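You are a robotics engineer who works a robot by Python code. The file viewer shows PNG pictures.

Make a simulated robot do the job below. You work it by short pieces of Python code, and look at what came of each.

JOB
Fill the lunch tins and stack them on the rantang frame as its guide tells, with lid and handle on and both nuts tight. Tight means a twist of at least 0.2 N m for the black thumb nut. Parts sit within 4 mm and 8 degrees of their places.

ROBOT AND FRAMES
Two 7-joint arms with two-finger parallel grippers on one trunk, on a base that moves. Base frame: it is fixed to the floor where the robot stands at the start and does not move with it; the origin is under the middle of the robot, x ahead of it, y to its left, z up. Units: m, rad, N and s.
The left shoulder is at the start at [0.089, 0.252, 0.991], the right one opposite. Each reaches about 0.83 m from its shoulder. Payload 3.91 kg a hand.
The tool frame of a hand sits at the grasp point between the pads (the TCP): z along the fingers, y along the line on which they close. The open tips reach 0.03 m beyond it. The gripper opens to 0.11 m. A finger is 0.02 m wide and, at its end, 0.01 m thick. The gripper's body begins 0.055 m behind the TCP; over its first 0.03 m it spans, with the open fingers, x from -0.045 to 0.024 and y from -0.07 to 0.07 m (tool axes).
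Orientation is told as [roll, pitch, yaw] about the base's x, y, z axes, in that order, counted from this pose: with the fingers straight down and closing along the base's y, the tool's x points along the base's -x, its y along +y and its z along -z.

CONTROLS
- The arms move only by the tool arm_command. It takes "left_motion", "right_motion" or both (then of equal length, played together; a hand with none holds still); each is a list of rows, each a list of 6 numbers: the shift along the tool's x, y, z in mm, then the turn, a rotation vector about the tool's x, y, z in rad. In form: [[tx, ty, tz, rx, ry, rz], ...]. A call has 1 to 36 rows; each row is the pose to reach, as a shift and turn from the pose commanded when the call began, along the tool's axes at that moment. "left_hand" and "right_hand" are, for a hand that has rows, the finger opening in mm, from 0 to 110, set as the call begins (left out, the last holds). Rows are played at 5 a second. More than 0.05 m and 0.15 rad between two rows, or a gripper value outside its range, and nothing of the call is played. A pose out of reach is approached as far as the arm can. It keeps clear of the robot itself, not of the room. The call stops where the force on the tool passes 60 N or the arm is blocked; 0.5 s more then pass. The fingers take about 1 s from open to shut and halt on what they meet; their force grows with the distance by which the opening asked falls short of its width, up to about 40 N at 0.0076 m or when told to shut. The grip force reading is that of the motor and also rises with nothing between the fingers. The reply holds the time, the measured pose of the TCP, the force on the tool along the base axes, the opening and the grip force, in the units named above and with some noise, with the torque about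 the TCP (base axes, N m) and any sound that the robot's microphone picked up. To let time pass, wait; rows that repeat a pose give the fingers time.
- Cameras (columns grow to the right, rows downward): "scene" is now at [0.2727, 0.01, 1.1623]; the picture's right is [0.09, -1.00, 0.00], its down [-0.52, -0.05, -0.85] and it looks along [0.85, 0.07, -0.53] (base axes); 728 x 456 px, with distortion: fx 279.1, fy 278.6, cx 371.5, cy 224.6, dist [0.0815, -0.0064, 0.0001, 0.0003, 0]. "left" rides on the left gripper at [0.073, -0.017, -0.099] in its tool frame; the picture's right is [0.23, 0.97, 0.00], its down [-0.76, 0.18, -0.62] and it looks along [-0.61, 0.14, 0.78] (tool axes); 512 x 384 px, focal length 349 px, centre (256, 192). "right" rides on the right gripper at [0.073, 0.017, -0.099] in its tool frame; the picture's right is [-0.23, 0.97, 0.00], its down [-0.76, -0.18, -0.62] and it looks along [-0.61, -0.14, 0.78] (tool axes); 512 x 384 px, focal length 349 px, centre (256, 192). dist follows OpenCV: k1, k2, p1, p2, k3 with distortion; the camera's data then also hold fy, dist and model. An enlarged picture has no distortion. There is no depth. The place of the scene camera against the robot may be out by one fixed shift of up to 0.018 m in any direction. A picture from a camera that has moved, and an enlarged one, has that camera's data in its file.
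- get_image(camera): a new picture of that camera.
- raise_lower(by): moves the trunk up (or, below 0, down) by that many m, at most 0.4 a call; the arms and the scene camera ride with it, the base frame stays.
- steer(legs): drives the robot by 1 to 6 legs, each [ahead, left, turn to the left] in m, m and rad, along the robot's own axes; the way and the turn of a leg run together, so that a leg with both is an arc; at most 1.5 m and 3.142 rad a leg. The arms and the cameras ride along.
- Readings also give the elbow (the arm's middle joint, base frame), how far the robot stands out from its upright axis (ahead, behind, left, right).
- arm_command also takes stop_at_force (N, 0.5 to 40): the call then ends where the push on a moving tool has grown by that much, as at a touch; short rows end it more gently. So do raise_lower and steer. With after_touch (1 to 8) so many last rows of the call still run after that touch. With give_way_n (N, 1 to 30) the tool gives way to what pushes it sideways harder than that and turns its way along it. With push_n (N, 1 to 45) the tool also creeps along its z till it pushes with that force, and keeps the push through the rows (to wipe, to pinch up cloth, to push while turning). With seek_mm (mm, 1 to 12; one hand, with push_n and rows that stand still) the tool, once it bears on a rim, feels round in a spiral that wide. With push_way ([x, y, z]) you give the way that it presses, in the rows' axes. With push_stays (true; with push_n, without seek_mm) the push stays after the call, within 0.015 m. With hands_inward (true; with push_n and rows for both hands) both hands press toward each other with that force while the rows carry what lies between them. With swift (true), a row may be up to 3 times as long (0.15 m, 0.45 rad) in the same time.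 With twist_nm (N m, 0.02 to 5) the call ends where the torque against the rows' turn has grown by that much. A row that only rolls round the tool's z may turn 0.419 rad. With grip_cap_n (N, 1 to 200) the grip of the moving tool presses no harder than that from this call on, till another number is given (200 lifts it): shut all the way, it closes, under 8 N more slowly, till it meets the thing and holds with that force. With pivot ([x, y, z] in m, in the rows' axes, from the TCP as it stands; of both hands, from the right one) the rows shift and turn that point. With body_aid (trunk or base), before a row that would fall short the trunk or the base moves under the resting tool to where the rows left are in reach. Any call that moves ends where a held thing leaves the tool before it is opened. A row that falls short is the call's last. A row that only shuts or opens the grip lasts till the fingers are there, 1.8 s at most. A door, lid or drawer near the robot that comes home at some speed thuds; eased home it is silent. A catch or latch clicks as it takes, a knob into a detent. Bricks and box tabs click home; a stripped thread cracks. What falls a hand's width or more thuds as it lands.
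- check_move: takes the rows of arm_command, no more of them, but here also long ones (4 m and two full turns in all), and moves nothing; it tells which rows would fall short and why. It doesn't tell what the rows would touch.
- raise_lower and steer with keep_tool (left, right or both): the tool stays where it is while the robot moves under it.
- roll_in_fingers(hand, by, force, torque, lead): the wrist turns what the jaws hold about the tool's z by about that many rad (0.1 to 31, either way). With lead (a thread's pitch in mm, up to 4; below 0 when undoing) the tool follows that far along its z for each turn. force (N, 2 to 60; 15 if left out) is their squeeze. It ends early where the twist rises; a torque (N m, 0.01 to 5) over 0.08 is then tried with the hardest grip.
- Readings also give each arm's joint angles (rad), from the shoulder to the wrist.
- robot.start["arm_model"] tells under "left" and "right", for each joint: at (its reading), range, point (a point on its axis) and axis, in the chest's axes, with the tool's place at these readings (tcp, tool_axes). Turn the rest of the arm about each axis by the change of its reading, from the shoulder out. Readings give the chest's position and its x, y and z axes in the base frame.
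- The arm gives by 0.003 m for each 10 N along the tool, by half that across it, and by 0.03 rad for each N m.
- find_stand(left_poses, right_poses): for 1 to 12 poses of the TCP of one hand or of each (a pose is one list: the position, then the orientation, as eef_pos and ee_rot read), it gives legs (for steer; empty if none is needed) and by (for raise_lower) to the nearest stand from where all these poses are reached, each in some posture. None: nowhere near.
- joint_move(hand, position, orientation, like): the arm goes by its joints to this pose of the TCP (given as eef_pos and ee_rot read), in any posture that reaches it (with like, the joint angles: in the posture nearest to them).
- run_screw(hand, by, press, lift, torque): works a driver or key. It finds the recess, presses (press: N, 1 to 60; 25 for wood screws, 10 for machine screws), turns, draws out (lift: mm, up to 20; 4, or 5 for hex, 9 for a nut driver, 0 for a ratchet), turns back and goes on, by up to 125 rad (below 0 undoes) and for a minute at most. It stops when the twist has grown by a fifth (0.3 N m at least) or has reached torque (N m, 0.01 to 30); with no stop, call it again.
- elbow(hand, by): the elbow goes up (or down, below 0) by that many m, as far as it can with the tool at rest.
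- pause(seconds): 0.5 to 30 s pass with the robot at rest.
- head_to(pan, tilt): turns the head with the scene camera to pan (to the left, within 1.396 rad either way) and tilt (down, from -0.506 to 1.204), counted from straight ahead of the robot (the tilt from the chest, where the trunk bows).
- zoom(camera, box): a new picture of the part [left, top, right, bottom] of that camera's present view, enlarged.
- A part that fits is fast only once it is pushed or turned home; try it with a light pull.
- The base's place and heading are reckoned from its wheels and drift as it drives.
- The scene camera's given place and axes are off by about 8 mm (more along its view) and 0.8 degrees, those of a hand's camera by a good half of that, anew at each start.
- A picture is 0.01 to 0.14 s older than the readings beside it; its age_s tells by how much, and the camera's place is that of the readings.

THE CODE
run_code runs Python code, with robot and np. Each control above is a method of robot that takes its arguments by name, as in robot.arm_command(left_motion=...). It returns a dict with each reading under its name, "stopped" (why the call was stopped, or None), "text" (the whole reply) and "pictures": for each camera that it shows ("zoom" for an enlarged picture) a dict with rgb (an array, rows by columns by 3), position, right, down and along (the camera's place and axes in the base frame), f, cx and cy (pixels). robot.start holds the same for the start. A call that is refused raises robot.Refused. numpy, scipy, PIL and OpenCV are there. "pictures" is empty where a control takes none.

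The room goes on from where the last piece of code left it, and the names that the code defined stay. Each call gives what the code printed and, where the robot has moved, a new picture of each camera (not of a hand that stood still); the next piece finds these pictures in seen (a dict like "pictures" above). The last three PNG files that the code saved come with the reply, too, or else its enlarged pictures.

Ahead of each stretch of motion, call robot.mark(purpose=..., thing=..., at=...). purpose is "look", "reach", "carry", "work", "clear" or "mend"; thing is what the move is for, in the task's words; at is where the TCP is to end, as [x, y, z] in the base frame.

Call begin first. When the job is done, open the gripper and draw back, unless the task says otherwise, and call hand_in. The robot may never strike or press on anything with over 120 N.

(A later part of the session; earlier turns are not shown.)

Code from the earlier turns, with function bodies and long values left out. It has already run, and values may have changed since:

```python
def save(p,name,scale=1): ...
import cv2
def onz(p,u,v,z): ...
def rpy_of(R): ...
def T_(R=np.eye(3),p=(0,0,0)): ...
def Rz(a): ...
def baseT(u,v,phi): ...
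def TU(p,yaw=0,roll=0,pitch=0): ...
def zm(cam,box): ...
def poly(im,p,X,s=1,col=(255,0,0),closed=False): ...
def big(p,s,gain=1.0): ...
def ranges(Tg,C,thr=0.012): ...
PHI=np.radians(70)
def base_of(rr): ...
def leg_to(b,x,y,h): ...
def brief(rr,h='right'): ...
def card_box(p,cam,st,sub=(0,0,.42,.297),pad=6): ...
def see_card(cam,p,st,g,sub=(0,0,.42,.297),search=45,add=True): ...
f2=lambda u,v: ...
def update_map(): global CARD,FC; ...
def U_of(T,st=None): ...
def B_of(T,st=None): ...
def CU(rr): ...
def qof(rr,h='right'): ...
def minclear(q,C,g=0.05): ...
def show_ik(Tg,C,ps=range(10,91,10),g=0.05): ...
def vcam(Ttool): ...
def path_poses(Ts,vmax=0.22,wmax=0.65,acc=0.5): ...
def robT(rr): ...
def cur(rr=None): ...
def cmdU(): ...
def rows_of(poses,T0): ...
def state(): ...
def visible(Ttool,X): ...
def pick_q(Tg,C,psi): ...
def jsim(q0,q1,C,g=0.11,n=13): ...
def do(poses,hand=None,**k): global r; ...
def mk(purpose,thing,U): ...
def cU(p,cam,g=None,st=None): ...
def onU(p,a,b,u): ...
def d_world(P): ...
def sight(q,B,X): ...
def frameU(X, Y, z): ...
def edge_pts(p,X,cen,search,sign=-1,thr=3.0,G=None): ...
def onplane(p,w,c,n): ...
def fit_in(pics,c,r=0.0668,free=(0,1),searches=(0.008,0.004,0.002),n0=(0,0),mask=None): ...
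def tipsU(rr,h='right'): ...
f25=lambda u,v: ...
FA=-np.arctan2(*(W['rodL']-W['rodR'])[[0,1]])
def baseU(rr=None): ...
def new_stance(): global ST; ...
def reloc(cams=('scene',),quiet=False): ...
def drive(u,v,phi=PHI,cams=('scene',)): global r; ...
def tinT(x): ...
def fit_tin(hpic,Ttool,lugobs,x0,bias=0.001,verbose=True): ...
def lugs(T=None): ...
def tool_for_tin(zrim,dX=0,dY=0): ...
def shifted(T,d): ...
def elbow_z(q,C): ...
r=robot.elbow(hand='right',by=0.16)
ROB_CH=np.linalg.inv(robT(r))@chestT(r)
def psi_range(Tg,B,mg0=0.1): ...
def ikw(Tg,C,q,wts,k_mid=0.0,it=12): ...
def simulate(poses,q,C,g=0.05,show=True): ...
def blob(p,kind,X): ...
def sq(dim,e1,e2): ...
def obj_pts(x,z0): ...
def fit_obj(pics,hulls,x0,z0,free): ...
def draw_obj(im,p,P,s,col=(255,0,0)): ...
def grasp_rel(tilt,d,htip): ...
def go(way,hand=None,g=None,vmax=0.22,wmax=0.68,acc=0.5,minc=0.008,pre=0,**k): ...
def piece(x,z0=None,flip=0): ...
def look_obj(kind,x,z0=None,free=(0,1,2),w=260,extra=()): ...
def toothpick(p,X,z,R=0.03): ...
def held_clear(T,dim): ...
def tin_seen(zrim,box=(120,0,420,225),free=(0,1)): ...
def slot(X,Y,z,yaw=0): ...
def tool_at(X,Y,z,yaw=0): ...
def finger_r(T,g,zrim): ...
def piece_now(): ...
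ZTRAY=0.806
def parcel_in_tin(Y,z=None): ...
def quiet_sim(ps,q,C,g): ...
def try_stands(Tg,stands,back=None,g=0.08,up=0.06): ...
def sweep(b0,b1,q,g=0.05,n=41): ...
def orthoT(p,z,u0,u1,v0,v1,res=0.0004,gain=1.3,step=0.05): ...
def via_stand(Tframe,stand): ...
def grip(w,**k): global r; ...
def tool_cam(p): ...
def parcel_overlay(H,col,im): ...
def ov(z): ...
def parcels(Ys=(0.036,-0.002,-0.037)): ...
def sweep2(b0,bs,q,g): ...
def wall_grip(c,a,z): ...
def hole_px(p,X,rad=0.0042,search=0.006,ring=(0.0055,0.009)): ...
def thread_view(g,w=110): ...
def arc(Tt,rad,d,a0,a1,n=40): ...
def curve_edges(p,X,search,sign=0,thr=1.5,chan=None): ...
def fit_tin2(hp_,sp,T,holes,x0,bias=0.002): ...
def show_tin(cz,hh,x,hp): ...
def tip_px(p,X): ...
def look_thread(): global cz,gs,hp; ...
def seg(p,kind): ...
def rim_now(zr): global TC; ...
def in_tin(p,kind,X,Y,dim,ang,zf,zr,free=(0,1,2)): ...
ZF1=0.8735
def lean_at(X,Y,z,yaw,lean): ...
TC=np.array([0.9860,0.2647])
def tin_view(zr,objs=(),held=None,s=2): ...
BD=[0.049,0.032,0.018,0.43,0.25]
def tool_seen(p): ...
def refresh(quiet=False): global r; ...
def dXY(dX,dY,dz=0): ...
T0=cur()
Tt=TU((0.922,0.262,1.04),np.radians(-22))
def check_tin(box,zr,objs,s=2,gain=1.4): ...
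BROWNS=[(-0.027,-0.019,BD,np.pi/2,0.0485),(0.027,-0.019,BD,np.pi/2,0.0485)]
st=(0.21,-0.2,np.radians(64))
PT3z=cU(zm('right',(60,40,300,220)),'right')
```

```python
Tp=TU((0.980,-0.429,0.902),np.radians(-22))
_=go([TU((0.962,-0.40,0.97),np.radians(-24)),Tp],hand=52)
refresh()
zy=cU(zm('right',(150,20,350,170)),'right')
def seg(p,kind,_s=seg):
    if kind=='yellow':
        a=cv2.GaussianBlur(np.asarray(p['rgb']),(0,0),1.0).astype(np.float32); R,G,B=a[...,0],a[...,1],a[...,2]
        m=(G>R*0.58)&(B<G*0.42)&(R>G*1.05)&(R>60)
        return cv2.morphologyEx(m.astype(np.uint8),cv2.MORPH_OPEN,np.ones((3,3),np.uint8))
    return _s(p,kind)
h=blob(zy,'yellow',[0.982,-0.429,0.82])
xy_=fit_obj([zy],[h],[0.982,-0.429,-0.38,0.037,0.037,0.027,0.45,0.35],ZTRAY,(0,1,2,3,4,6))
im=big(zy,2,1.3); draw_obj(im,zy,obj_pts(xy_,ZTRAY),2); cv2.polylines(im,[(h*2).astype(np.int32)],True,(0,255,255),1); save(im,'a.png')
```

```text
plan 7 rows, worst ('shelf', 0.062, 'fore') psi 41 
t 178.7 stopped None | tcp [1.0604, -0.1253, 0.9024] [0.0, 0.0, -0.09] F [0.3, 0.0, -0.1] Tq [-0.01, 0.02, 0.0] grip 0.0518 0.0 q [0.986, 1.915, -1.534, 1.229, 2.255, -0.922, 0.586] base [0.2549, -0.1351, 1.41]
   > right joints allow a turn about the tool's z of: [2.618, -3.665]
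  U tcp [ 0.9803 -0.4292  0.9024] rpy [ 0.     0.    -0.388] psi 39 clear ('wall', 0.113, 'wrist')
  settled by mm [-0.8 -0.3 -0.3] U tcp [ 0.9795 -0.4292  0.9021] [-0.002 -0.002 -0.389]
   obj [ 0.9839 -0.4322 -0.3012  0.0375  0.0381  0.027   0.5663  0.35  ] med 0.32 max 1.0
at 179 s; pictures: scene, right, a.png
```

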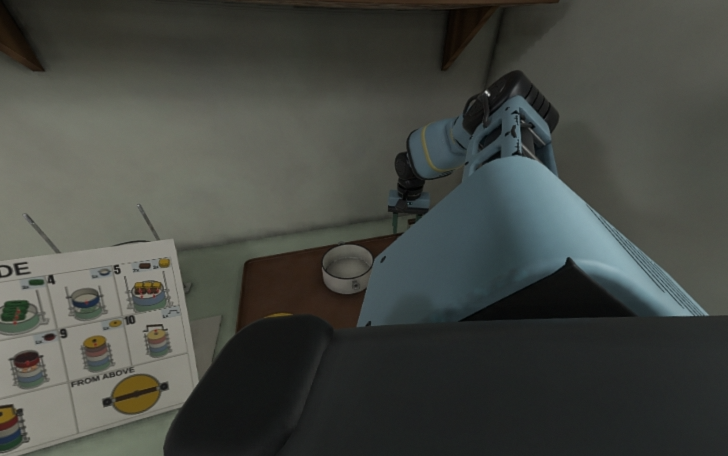

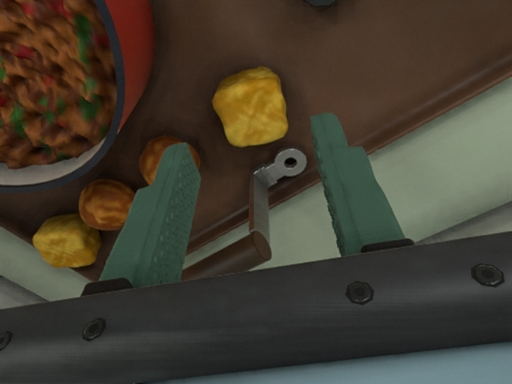

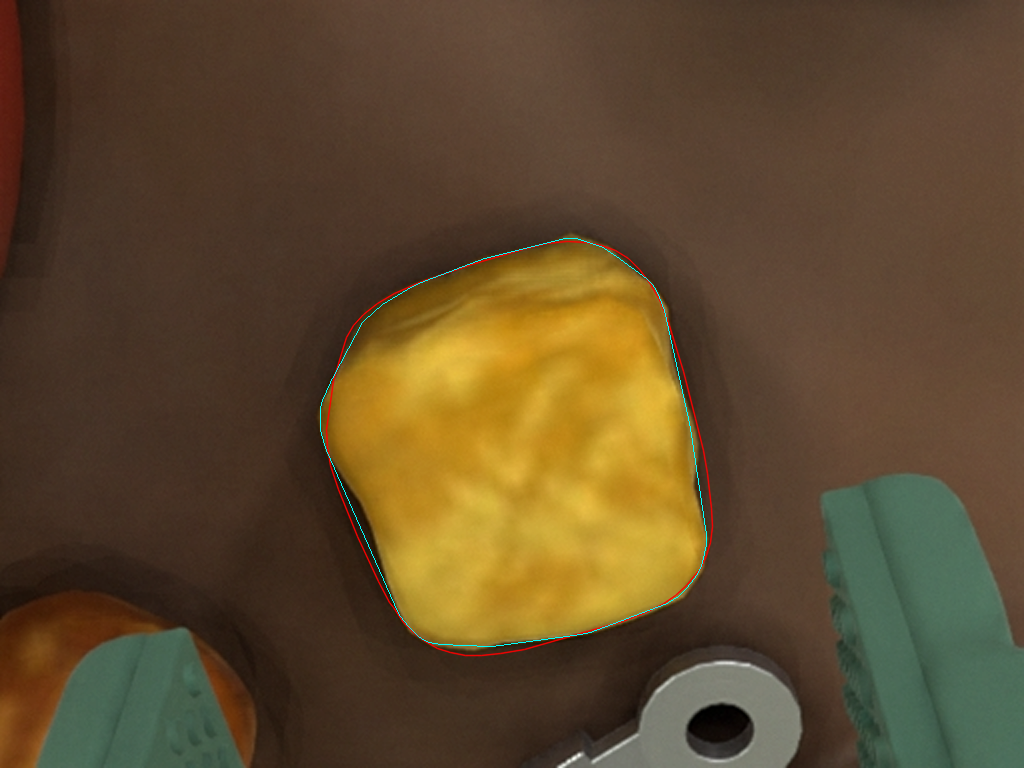

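```python
PH=cU(robot.get_image(camera='right')['pictures']['right'],'right'); PHy2=PH
egg=onz(PH,169,163,0.823); print('egg',egg)
def foot(T,g,up=False):
    out=[]
    for s in(-1,1):
        t=0.018 if up else 0.0118; z=0.007 if up else 0.03
        out.append(np.array([[x,s*(g/2+y),z] for x,y in((-.01,0),(.01,0),(.01,t),(-.01,t),(-.01,0))])@T[:3,:3].T+T[:3,3])
    return out
Tg=TU((xy_[0],xy_[1],ZTRAY+0.037),-0.32)
print('finger to egg centre',min(np.linalg.norm(f[:,:2]-egg[:2],axis=1).min() for f in foot(Tg,0.048)))
mk('reach','yellow piece (tofu) 1',Tg)
_=go([shifted(Tg,[0,0,0.03]),Tg],vmax=0.12,hand=48)
refresh()
zb=cU(zm('right',(130,60,400,262)),'right'); h=blob(zb,'yellow',[xy_[0],xy_[1],0.82]); xg=fit_obj([zb],[h],xy_,ZTRAY,(0,1,2,5))
im=big(zb,2,1.3); draw_obj(im,zb,obj_pts(xg,ZTRAY),2); save(im,'a.png')
print(np.linalg.inv(cur())@T_(Rz(xg[2]),(xg[0],xg[1],ZTRAY)))
```

```text
egg [ 0.9825 -0.494   0.823 ]
finger to egg centre 0.02466538746739893
 plan 4 rows, worst ('wall', 0.11, 'wrist') psi 34 
t 180.1 stopped None | tcp [1.0652, -0.1278, 0.8431] [0.003, -0.001, -0.011] F [0.3, 0.0, -1.7] Tq [0.02, -0.02, -0.01] grip 0.0498 0.0 q [1.019, 1.777, -1.677, 1.103, 2.347, -0.838, 0.431] base [0.2549, -0.1351, 1.41]
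   > right joints allow a turn about the tool's z of: [2.618, -3.491]
  U tcp [ 0.9842 -0.433   0.8431] rpy [ 0.003 -0.001 -0.309] psi 34 clear ('wall', 0.109, 'wrist')
  settled by mm [-0.2  2.   0.2] U tcp [ 0.9845 -0.431   0.8433] [ 0.    -0.001 -0.313]
   obj [ 0.9844 -0.4306 -0.307   0.0375  0.0381  0.0261  0.5663  0.35  ] med 0.36 max 1.2
[[-1.      0.0059 -0.0012  0.0003]
 [ 0.0059  1.      0.0003  0.0003]
 [ 0.0012  0.0003 -1.      0.0373]
 [ 0.      0.      0.      1.    ]]
at 180 s; pictures: scene, right, a.png
```

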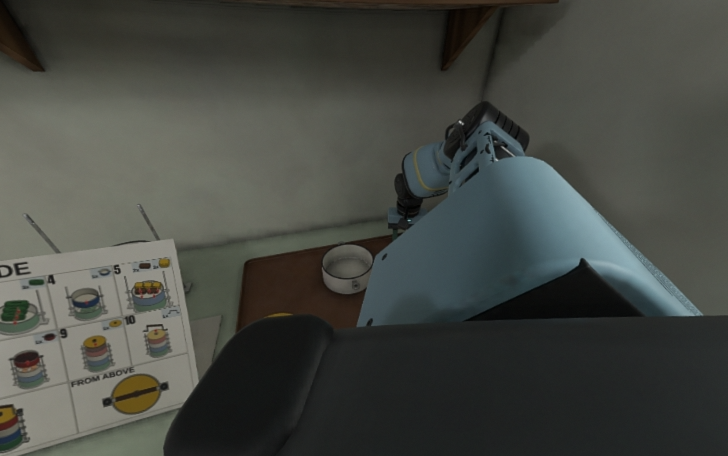

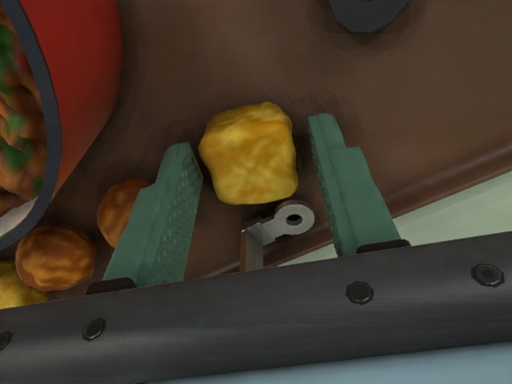

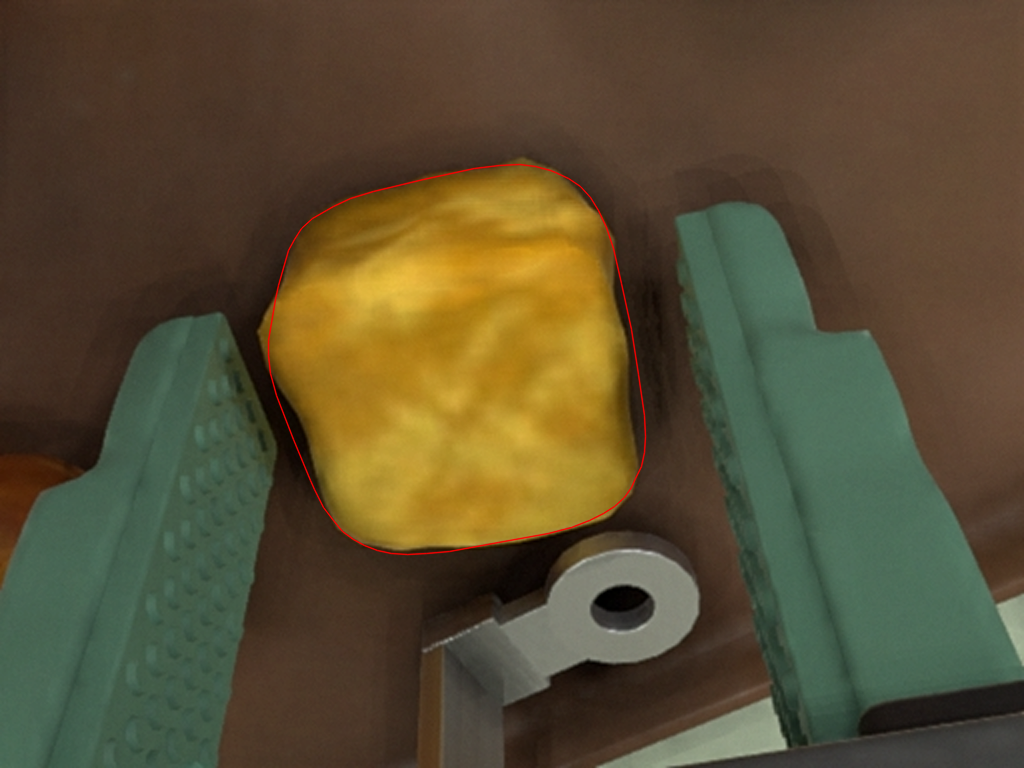

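```python
PHy2b=cU(robot.get_image(camera='right')['pictures']['right'],'right'); ZFOOT=cU(zm('right',(225,185,345,275)),'right')
grip(0,grip_cap_n=5)
if r['right_finger_force']<2.5: grip(0)
```

```text
t 181.7 stopped None | tcp [1.0651, -0.1278, 0.8432] [0.003, -0.001, -0.011] F [-0.2, 1.1, 0.9] Tq [0.0, 0.0, -0.02] grip 0.0319 3.3 q [1.019, 1.777, -1.677, 1.103, 2.347, -0.836, 0.429] base [0.2549, -0.1351, 1.41]
   > right joints allow a turn about the tool's z of: [2.618, -3.491]
at 182 s; pictures: scene, right, 440_zoom.png
```

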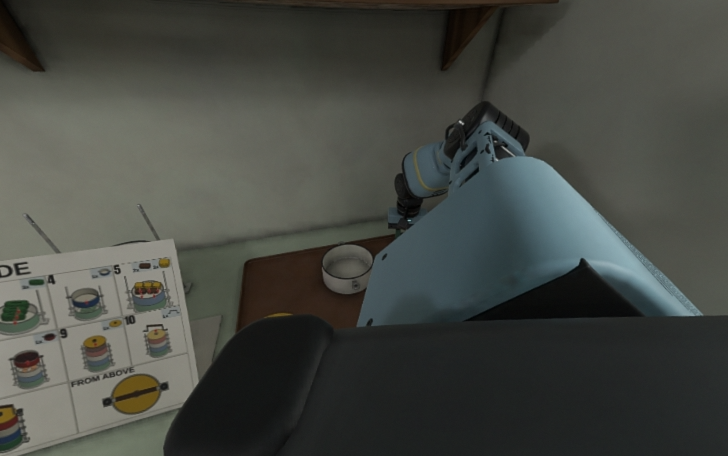

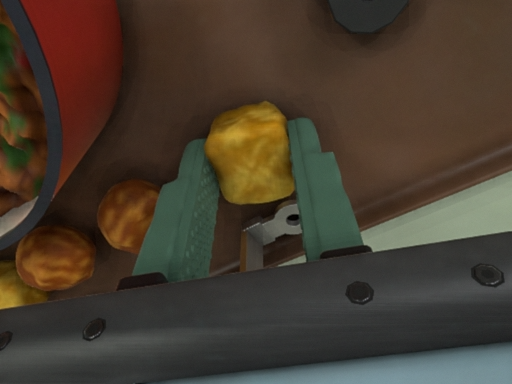

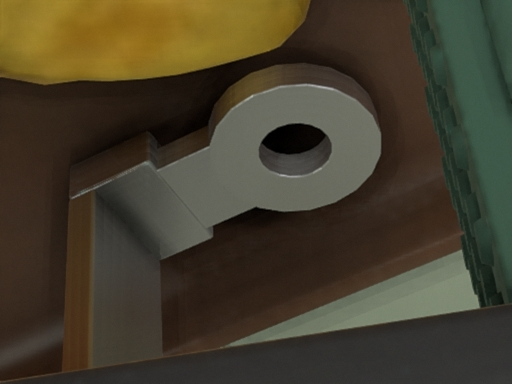

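```python
HELD=np.linalg.inv(TU((0,0,0.037),0)); TC=np.array([0.9853,0.2647])
Tpl=tool_at(0,0.018,ZF1,0); Ttr=TU((0.925,0.262,1.04),FA)
STF=(0.208,0.31,PHI); Tv=via_stand(Ttr,STF); T0=cur()
ps=path_poses([T0,shifted(T0,[0,0,0.07]),Tv]); q=simulate(ps,qof(r),CU(r),0.03); sweep(baseU(),STF,q,0.03)
q2=simulate(path_poses([Ttr,shifted(Tpl,[-0.01,0,0.09]),shifted(Tpl,[0,0,0.055]),Tpl]),q,baseT(*STF)@ROB_CH,0.03)
mk('carry','yellow piece (tofu) 1',Tpl)
_=go([shifted(T0,[0,0,0.07]),Tv],g=0.03)
c,mu=sweep(baseU(),STF,qof(r),0.03)
if c>0.015 and r['right_grip_width']>0.02: gs=drive(*STF)
```

```text
sim end q [ 0.95  2.21 -1.13  1.72  2.08 -1.13  0.77] psi 52 worst ('shelf', 0.066, 'fore', 7) joint margin 0.35
 sweep worst ('rodR', 0.041, 'hand') [0.927 0.158 1.039] max base u 0.215 tool end [0.924 0.262 1.039]
 sim end q [ 0.91  1.83 -1.24  1.28  2.03 -1.03  0.61] psi 51 worst ('rodL', 0.025, 'hand', 3) joint margin 0.38
 plan 8 rows, worst ('shelf', 0.066, 'fore') psi 52 
t 184.0 stopped None | tcp [0.9696, -0.045, 1.0398] [-0.008, 0.003, 0.154] F [0.4, 0.0, -0.3] Tq [0.02, 0.0, 0.0] grip 0.0292 4.5 q [0.892, 2.211, -1.107, 1.702, 2.108, -1.112, 0.763] base [0.2549, -0.1351, 1.41]
   > right joints allow a turn about the tool's z of: [2.618, -3.84]
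  U tcp [ 0.9172 -0.3257  1.0398] rpy [-0.008  0.003 -0.144] psi 50 clear ('shelf', 0.064, 'fore')
 sweep worst ('rodR', 0.039, 'hand') [0.929 0.161 1.038] max base u 0.215 tool end [0.926 0.265 1.038]
leg [0.4708 0.2009 0.1102]
t 187.1 stopped None | tcp [0.8065, 0.5066, 1.0398] [-0.005, 0.004, 0.26] F [0.0, -1.4, -0.9] Tq [0.03, 0.0, -0.02] grip 0.0292 5.3 q [0.894, 2.213, -1.108, 1.703, 2.108, -1.112, 0.761] base [0.1007, 0.345, 1.511]
scene S119 card matches 47
rms 0.51 n 47 bad []
('st', 16) [3.2 8.  3.9] +- [1.  1.1 1.5]
  base [0.2024 0.3073 1.2149]
  U tcp [0.9246 0.2559 1.0398] rpy [-0.005  0.004 -0.036] psi 50 clear ('shelf', 0.058, 'fore')
at 187 s; pictures: scene, right, left, 447_zoom.png
```

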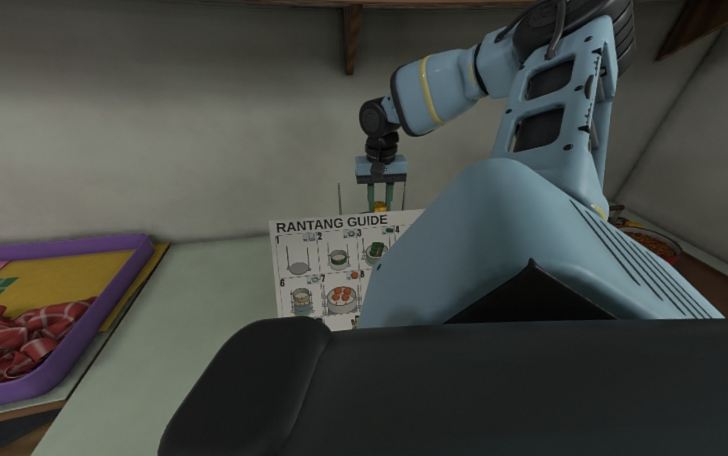

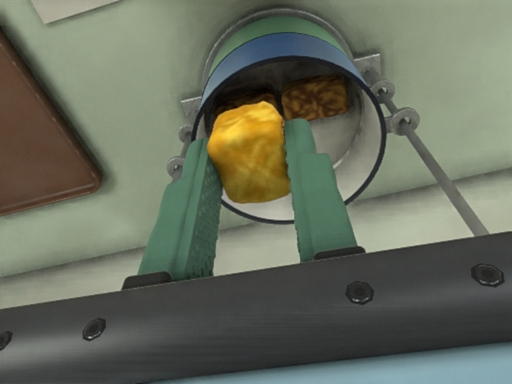

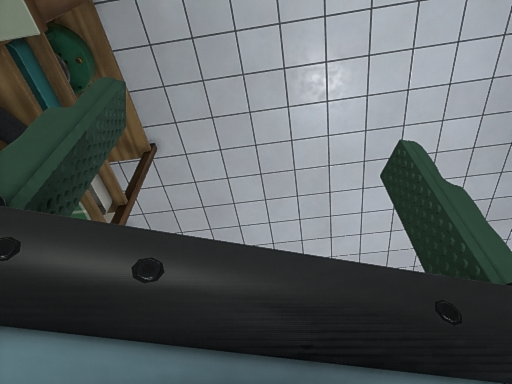

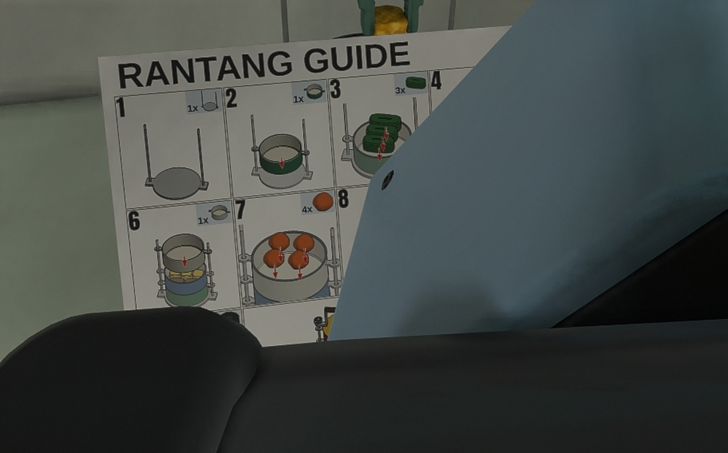

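```python
refresh()
z,xr=check_tin((175,40,415,220),0.9218,BROWNS)
TC=np.array([(xr[0]+0.9853)/2,(xr[1]+0.2647)/2])
Tpl=tool_at(0,0.0185,ZF1,0)
_=go([shifted(Tpl,[-0.018,0,0.095]),shifted(Tpl,[0,0,0.055]),shifted(Tpl,[0,0,0.026])],vmax=0.16,g=0.03)
refresh()
YH=[0.0375,0.031,0.0265,0.55,0.35]
z,xr=tin_view(0.9218,[(-0.027,-0.019,BD,np.pi/2,ZF1),(0.027,-0.019,BD,np.pi/2,ZF1)],YH)
```

```text
settled by mm [-1.3  0.3 -0. ] U tcp [0.9235 0.2566 1.0398] [-0.005  0.004 -0.039]
   fit [0.9845 0.2662 0.9217 0.0668 0.     0.    ] med 0.09 n [81]
 plan 6 rows, worst ('rodL', 0.025, 'hand') psi 53 
t 188.6 stopped None | tcp [0.8796, 0.5399, 0.9354] [0.001, 0.002, 0.276] F [0.3, 0.0, 0.2] Tq [-0.01, -0.01, -0.03] grip 0.0292 5.2 q [0.819, 1.857, -1.124, 1.281, 2.056, -1.068, 0.607] base [0.1047, 0.3444, 1.513]
   > right joints allow a turn about the tool's z of: [2.793, -3.665]
  U tcp [1.0043 0.2665 0.9354] rpy [ 0.001  0.002 -0.02 ] psi 51 clear ('rodL', 0.024, 'hand')
  settled by mm [-1.1 -0.1  0.1] U tcp [1.0032 0.2666 0.9355] [-0.001  0.001 -0.023]
   fit [0.9838 0.2669 0.9218 0.0668 0.     0.    ] med 0.11 n [54]
  held: X -0.2 Y 19.4 z 0.8985
at 189 s; pictures: scene, right, a.png
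```

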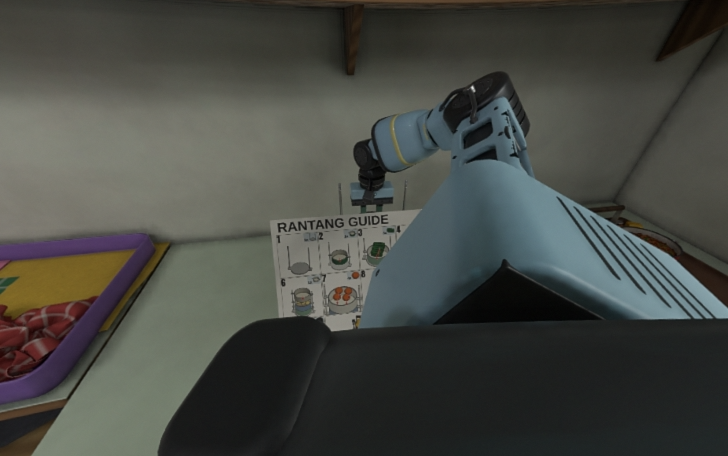

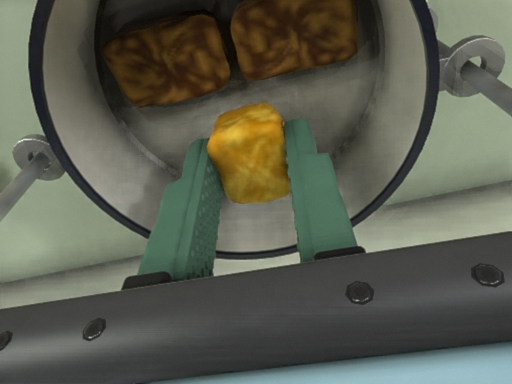

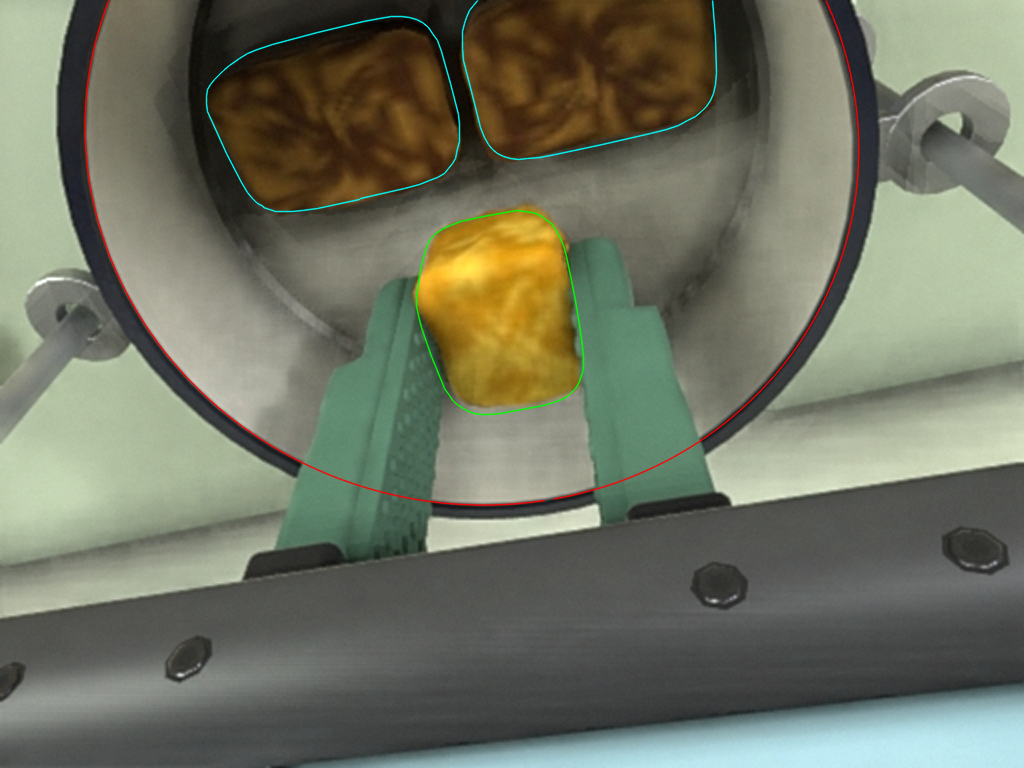

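```python
T0=cur()
_=do([shifted(T0,dXY(0,-0.0012,-z_)) for z_ in (0.005,0.010,0.015,0.019,0.022,0.025,0.028)],stop_at_force=1.5)
refresh()
z,xr=tin_view(0.9218,[(-0.027,-0.019,BD,np.pi/2,ZF1),(0.027,-0.019,BD,np.pi/2,ZF1)],YH)
```

```text
t 190.8 stopped stopped in row 7 (right hand): the force on the tool changed by as much as was asked; the commanded pose now lies on the row's line, as far along as the tool got | tcp [0.8782, 0.5397, 0.9105] [0.001, 0.002, 0.276] F [-0.2, 0.3, -0.4] Tq [0.03, 0.04, -0.02] grip 0.0292 5.3 q [0.81, 1.819, -1.154, 1.265, 2.056, -1.019, 0.606] base [0.1048, 0.3444, 1.513]
   > right joints allow a turn about the tool's z of: [2.443, -3.665]
   > stopped in row 7 (right hand): the force on the tool changed by as much as was asked; the commanded pose now lies on the row's line, as far along as the tool got
  U tcp [1.0029 0.2667 0.9105] rpy [ 0.001  0.002 -0.02 ] psi 50 clear ('rodL', 0.024, 'hand')
  settled by mm [-1.6 -0.3 -1.4] U tcp [1.0012 0.2668 0.9091] [ 0.001  0.    -0.023]
   fit [0.982  0.2646 0.9218 0.0668 0.     0.    ] med 0.05 n [33]
  held: X -2.8 Y 19.2 z 0.8721
at 191 s; pictures: scene, right, a.png
```

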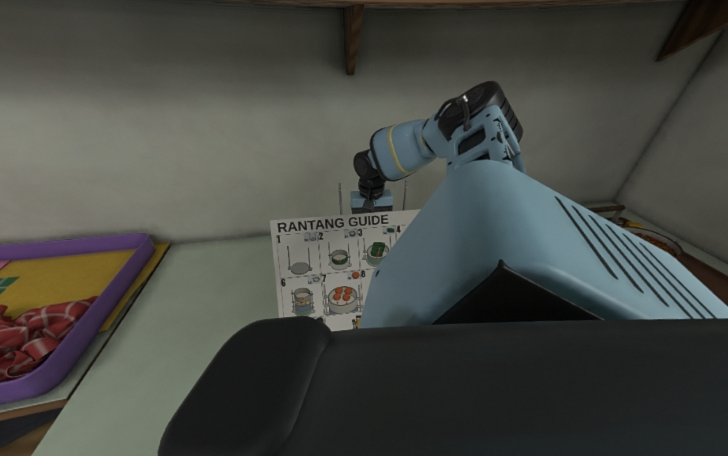

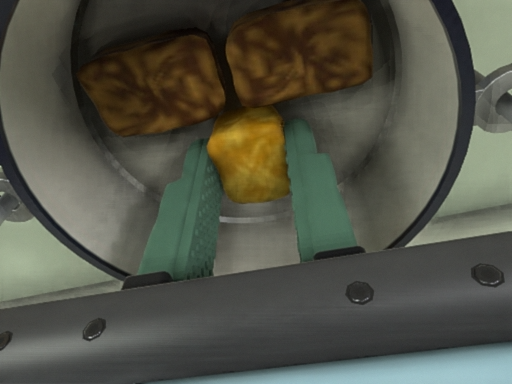

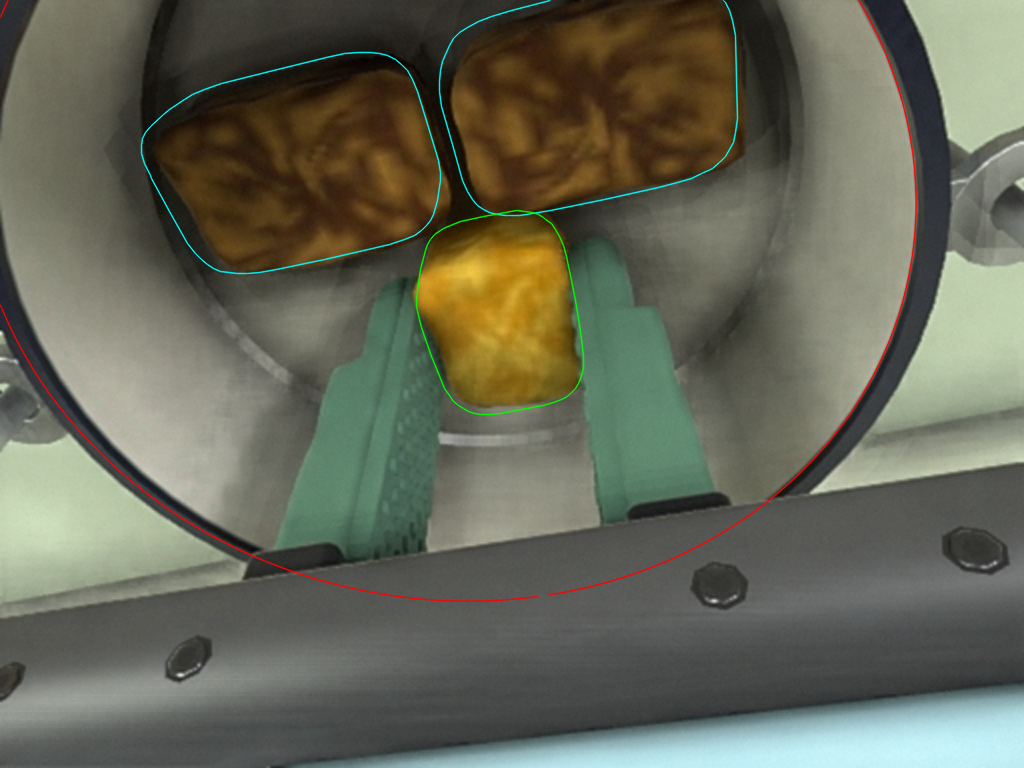

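```python
def lean_grasp(Tpiece,lean,d,htip):
    """Tpiece: piece frame (z up, origin underside, x = -tool x). lean>0: wrist toward tool +x; d: finger middle toward tool +x at tips+5 mm"""
    return Tpiece@grasp_rel(-lean,-d,htip)
G=lean_grasp(np.eye(4),np.radians(14),0.005,0.014); print(G)
Tg3=lean_grasp(T_(Rz(np.radians(-112)),(0.989,-0.605,ZTRAY)),np.radians(14),0.005,0.014); print(Tg3[:3,3],rpy_of(Tg3[:3,:3]))
TplR=lean_grasp(slot(0.038,0.017,ZF1+0.005,-np.pi/2),np.radians(14),0.005,0.014); print(finger_r(TplR,0.039,0.9218),finger_r(TplR,0.030,0.9218))
TplL=lean_grasp(slot(-0.038,0.017,ZF1+0.005,-np.pi/2),np.radians(-14),-0.005,0.014); print(finger_r(TplL,0.039,0.9218))
C=CU(r)
for T in(TplR,TplL): show_ik(T,C,range(20,71,10),0.039); print()
for v,phi in((-0.3,70),(-0.3,60),(-0.3,50),(-0.25,55)):
    print(v,phi); show_ik(Tg3,baseT(0.21,v,np.radians(phi))@ROB_CH,range(10,61,10),0.048)
```

```text
[[-0.9703  0.      0.2419 -0.011 ]
 [ 0.      1.      0.      0.    ]
 [-0.2419  0.     -0.9703  0.0455]
 [ 0.      0.      0.      1.    ]]
[ 0.9931 -0.5948  0.8515] [ 0.     -0.2443 -1.9548]
0.0657 0.0621
0.0657
 psi 20 [-0.01  2.02 -0.79  1.28  2.36 -0.91  2.12] mg 0.50 ('rodL', 0.008, 'hand')
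 psi 30 [ 0.17  1.95 -0.81  1.28  2.17 -0.99  2.21] mg 0.62 ('rodL', 0.008, 'hand')
 psi 40 [ 0.39  1.88 -0.88  1.28  2.   -1.08  2.27] mg 0.69 ('rodL', 0.008, 'hand')
 psi 50 [ 0.69  1.82 -1.02  1.28  1.85 -1.18  2.31] mg 0.69 ('rodL', 0.008, 'hand')
 psi 60 [ 1.09  1.78 -1.27  1.28  1.7  -1.29  2.34] mg 0.67 ('rodL', 0.008, 'hand')
 psi 70 [ 1.59  1.77 -1.62  1.28  1.56 -1.4   2.34] mg 0.61 ('rodL', 0.008, 'hand')

 psi 30 [ 0.35  1.94 -1.01  1.28  2.75 -0.78  1.77] mg 0.11 ('rodL', 0.007, 'hand')
 psi 40 [ 0.61  1.89 -1.11  1.28  2.52 -0.84  1.9 ] mg 0.34 ('rodL', 0.008, 'hand')
 psi 50 [ 0.92  1.85 -1.27  1.28  2.32 -0.91  2.  ] mg 0.55 ('rodL', 0.008, 'hand')
 psi 60 [ 1.29  1.83 -1.48  1.28  2.13 -0.99  2.08] mg 0.73 ('rodL', 0.008, 'hand')
 psi 70 [ 1.67  1.84 -1.71  1.28  1.97 -1.09  2.14] mg 0.73 ('rodL', 0.008, 'hand')

-0.3 70
 psi 10 [ 0.93  1.74 -1.98  0.85  2.62 -0.92  1.87] mg 0.25 ('wall', 0.079, 'hand')
 psi 20 [ 1.26  1.77 -2.15  0.85  2.41 -0.97  1.95] mg 0.42 ('wall', 0.079, 'hand')
 psi 30 [ 1.52  1.81 -2.24  0.85  2.22 -1.02  2.01] mg 0.33 ('wall', 0.079, 'hand')
 psi 40 [ 1.73  1.86 -2.28  0.85  2.04 -1.09  2.05] mg 0.29 ('wall', 0.079, 'hand')
 psi 50 [ 1.9   1.9  -2.28  0.85  1.87 -1.16  2.09] mg 0.28 ('wall', 0.079, 'hand')
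 psi 60 [-1.09  1.2   0.87  0.85  1.71 -1.23  2.1 ] mg 0.06 ('wall', 0.079, 'hand')
 psi 60 [ 2.05  1.95 -2.27  0.85  1.71 -1.23  2.1 ] mg 0.30 ('wall', 0.079, 'hand')
-0.3 60
 psi 10 [ 2.71  1.35  2.54  0.89  2.62 -0.92  1.95] mg 0.03 ('wall', 0.079, 'hand')
 psi 10 [-0.43  1.79 -0.6   0.89  2.62 -0.92  1.95] mg 0.25 ('wall', 0.079, 'hand')
 psi 20 [ 2.94  1.41  2.48  0.89  2.41 -0.97  2.03] mg 0.03 ('wall', 0.079, 'hand')
 psi 20 [-0.2   1.73 -0.66  0.89  2.41 -0.97  2.03] mg 0.45 ('wall', 0.079, 'hand')
 psi 30 [ 0.17  1.68 -0.87  0.89  2.22 -1.03  2.1 ] mg 0.64 ('wall', 0.079, 'hand')
 psi 40 [ 0.89  1.65 -1.43  0.89  2.04 -1.09  2.14] mg 0.82 ('wall', 0.079, 'hand')
 psi 50 [ 1.73  1.66 -2.12  0.89  1.87 -1.16  2.18] mg 0.45 ('wall', 0.079, 'hand')
 psi 60 [-0.94  1.43  0.72  0.89  1.71 -1.24  2.19] mg 0.22 ('wall', 0.079, 'hand')
 psi 60 [ 2.21  1.71 -2.43  0.89  1.71 -1.24  2.19] mg 0.14 ('wall', 0.079, 'hand')
-0.3 50
 psi 10 [-0.91  2.   -0.11  0.82  2.64 -0.97  2.  ] mg 0.22 ('wall', 0.079, 'hand')
 psi 20 [-0.9   1.93  0.04  0.82  2.44 -1.01  2.07] mg 0.25 ('wall', 0.079, 'hand')
 psi 30 [-0.93  1.87  0.23  0.82  2.25 -1.07  2.13] mg 0.22 ('wall', 0.079, 'hand')
 psi 40 [-1.02  1.81  0.48  0.82  2.07 -1.13  2.18] mg 0.13 ('wall', 0.079, 'hand')
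 psi 50 [ 1.93  1.39 -2.31  0.82  1.9  -1.19  2.21] mg 0.26 ('wall', 0.079, 'hand')
 psi 60 [ 1.56  1.42 -1.79  0.82  1.73 -1.26  2.23] mg 0.74 ('wall', 0.075, 'fore')
-0.25 55
 psi 10 [-0.84  1.8  -0.19  0.72  2.64 -1.    1.86] mg 0.22 ('wall', 0.079, 'hand')
 psi 20 [-0.8   1.74 -0.07  0.72  2.45 -1.03  1.92] mg 0.35 ('wall', 0.079, 'hand')
 psi 30 [-0.81  1.68  0.1   0.72  2.26 -1.08  1.97] mg 0.34 ('wall', 0.079, 'hand')
 psi 40 [-1.01  1.63  0.47  0.72  2.08 -1.13  2.01] mg 0.14 ('wall', 0.079, 'hand')
 psi 50 [ 0.74  1.54 -1.12  0.72  1.91 -1.19  2.04] mg 0.68 ('wall', 0.079, 'hand')
 psi 60 [ 0.05  1.49 -0.26  0.72  1.74 -1.25  2.06] mg 0.68 ('wall', 0.079, 'hand')
at 191 s; pictures: none, as the robot has not moved
```

```python
refresh(); T0=cur(); Tt=TU((0.915,0.262,1.04),np.radians(-75))
mk('clear','yellow piece (tofu) 1',Tt)
_=go([shifted(T0,[0,0,0.03]),shifted(T0,[0,0,0.065]),TU((0.965,0.264,1.015),np.radians(-28)),Tt],hand=46,pre=2,g=0.046,minc=0.008)
try_stands(Tg3,[(-0.3,70),(-0.3,66),(-0.3,62)],g=0.05)
```

```text
settled by mm [0. 0. 0.] U tcp [1.0012 0.2668 0.9091] [ 0.001  0.    -0.023]
 plan 16 rows, worst ('rodL', 0.023, 'hand') psi 44 
t 194.7 stopped None | tcp [0.7966, 0.5094, 1.0412] [-0.002, -0.001, -1.018] F [-0.2, 0.4, -0.4] Tq [0.04, 0.04, -0.01] grip 0.0461 0.1 q [0.691, 2.299, -1.086, 1.738, 2.285, -0.97, 1.951] base [0.1048, 0.3444, 1.513]
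   > right joints allow a turn about the tool's z of: [1.396, -5.061]
  U tcp [0.916  0.2615 1.0412] rpy [-0.002 -0.001 -1.314] psi 39 clear ('guide', 0.046, 'hand')
-0.3 70 rows 11 psi 16 -> 55 True margin 0.26 0.31 clear 0.046 q4 0.87 from [ 0.92 -0.34]
-0.3 66 rows 10 psi 21 -> 51 True margin 0.27 0.32 clear 0.049 q4 0.89 from [ 0.92 -0.39]
-0.3 62 rows 10 psi 29 -> 45 True margin 0.28 0.30 clear 0.054 q4 0.91 from [ 0.91 -0.44]
at 195 s; pictures: scene, right
```

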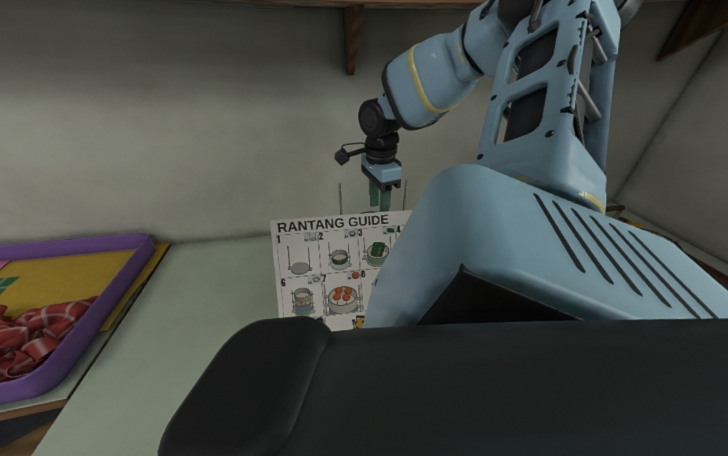

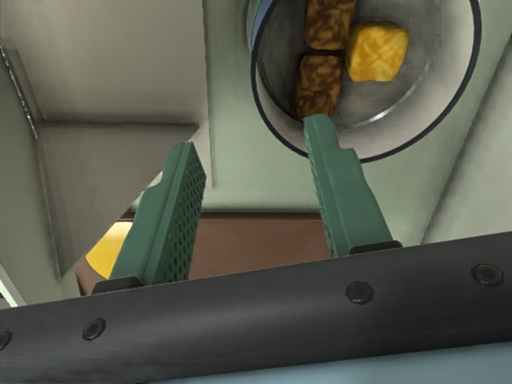

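```python
YD=[0.0375,0.0375,0.0265,0.55,0.35]
z,xr=check_tin((240,0,490,187),0.9218,BROWNS+[(0,0.018,YD,0,0.0485)])
h=blob(z,'yellow',[xr[0]+0.018,xr[1],0.887]); x=fit_obj([z],[h],[xr[0]+0.018,xr[1],FA,*YD],xr[2]-0.0485,(0,1,2)); print('Y,-X',(Rz(-FA)[:2,:2]@(x[:2]-xr[:2])*1000).round(1),np.degrees(x[2]-FA))
st=(0.21,-0.3,np.radians(64)); sweep(baseU(),st,qof(r),0.046)
```

```text
fit [0.9857 0.2659 0.9213 0.0668 0.     0.    ] med 0.06 n [104]
   obj [1.0059 0.2655 0.0133 0.0375 0.0375 0.0265 0.55   0.35  ] med 0.76 max 3.8
Y,-X [20.2  0. ] 2.2235427557401652
 sweep worst ('rodR', 0.021, 'hand') [0.92  0.174 1.04 ] max base u 0.216 tool end [ 0.912 -0.418  1.04 ]
at 195 s; pictures: a.png
```

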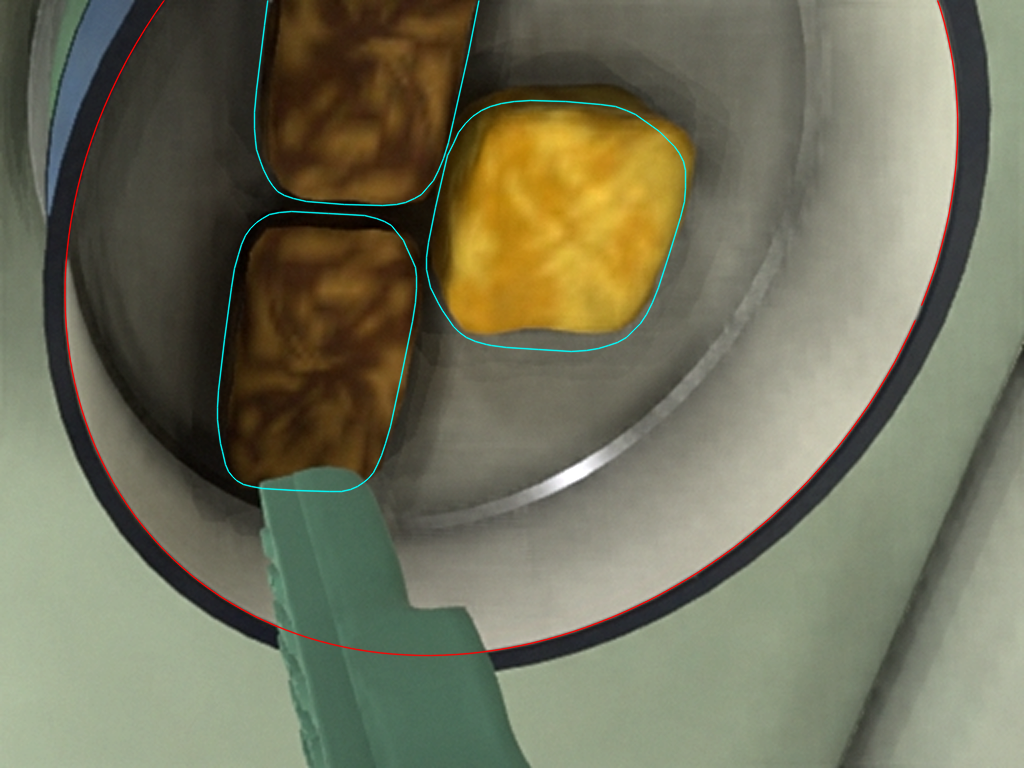

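```python
mk('reach','yellow piece (tofu) 2',Tg3)
gs=drive(*st)
Tp=shifted(Tg3,-0.075*Tg3[:3,2])
ps=path_poses([cur(),shifted(Tp,[-0.01,0.025,0.05]),Tp]); simulate(ps,qof(r),CU(r),0.05)
print(robot.check_move(right_motion=rows_of(ps+[Tg3],cur()))['text'])
```

```text
leg [-0.5555 -0.2416 -0.0999]
t 198.4 stopped None | tcp [0.9941, -0.1422, 1.0422] [-0.002, -0.002, -1.125] F [-0.6, 0.5, 0.1] Tq [-0.01, 0.06, 0.01] grip 0.0461 0.0 q [0.691, 2.299, -1.084, 1.74, 2.285, -0.972, 1.951] base [0.2869, -0.2248, 1.403]
scene S120 card matches 36
rms 0.47 n 36 bad []
('st', 17) [1.3 6.7 9.2] +- [0.8 0.9 1.4]
  base [ 0.2136 -0.2916  1.1122]
  U tcp [ 0.9148 -0.4152  1.0422] rpy [-0.002 -0.002 -1.416] psi 39 clear ('shelf', 0.051, 'fore')
 sim end q [ 0.61  1.86 -1.33  1.01  2.28 -1.08  2.08] psi 28 worst ('shelf', 0.049, 'fore', 1) joint margin 0.27
every row is in reach
at 198 s; pictures: scene, right, left, 467_zoom.png
```

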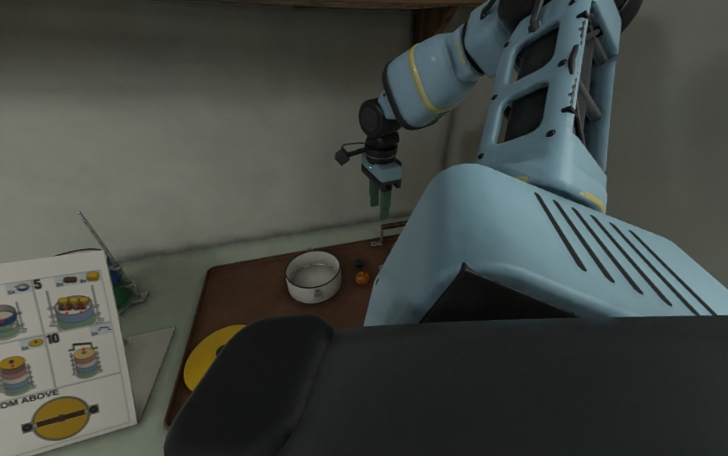

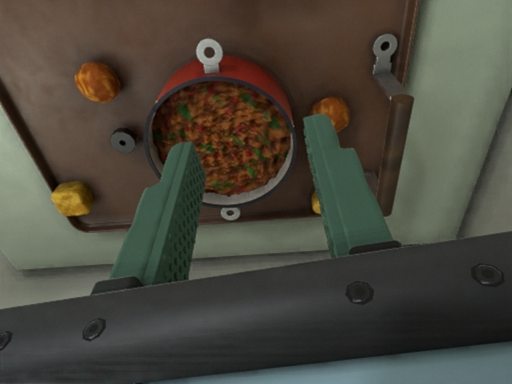

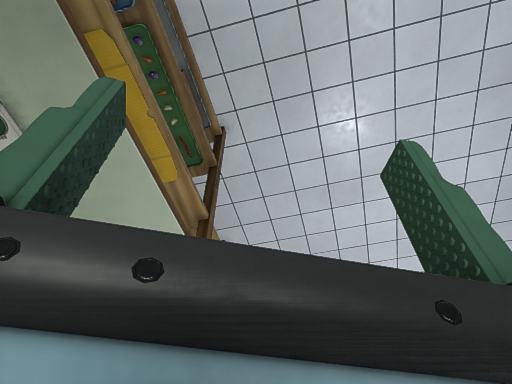

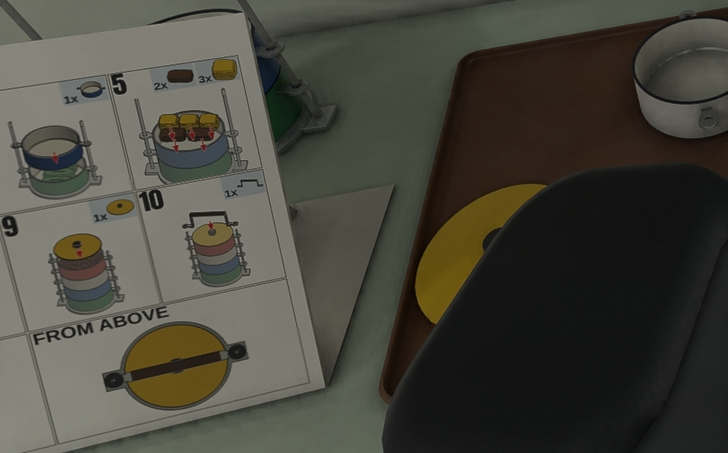

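```python
PT4=cU(robot.get_image(camera='right')['pictures']['right'],'right'); PT4h=cU(zm('right',(270,20,530-18,20+182+20)),'right')
ZRED=cU(zm('right',(110,30,350,230)),'right'); ZY1=cU(zm('right',(25,160,125,235)),'right')
save(big(PT4h,2,1.5),'a.png'); print(PT4h['rgb'].shape)
save(big(PHy2,2,1.5),'b.png')
```

```text
(384, 512, 3)
at 198 s; pictures: a.png, b.png
```

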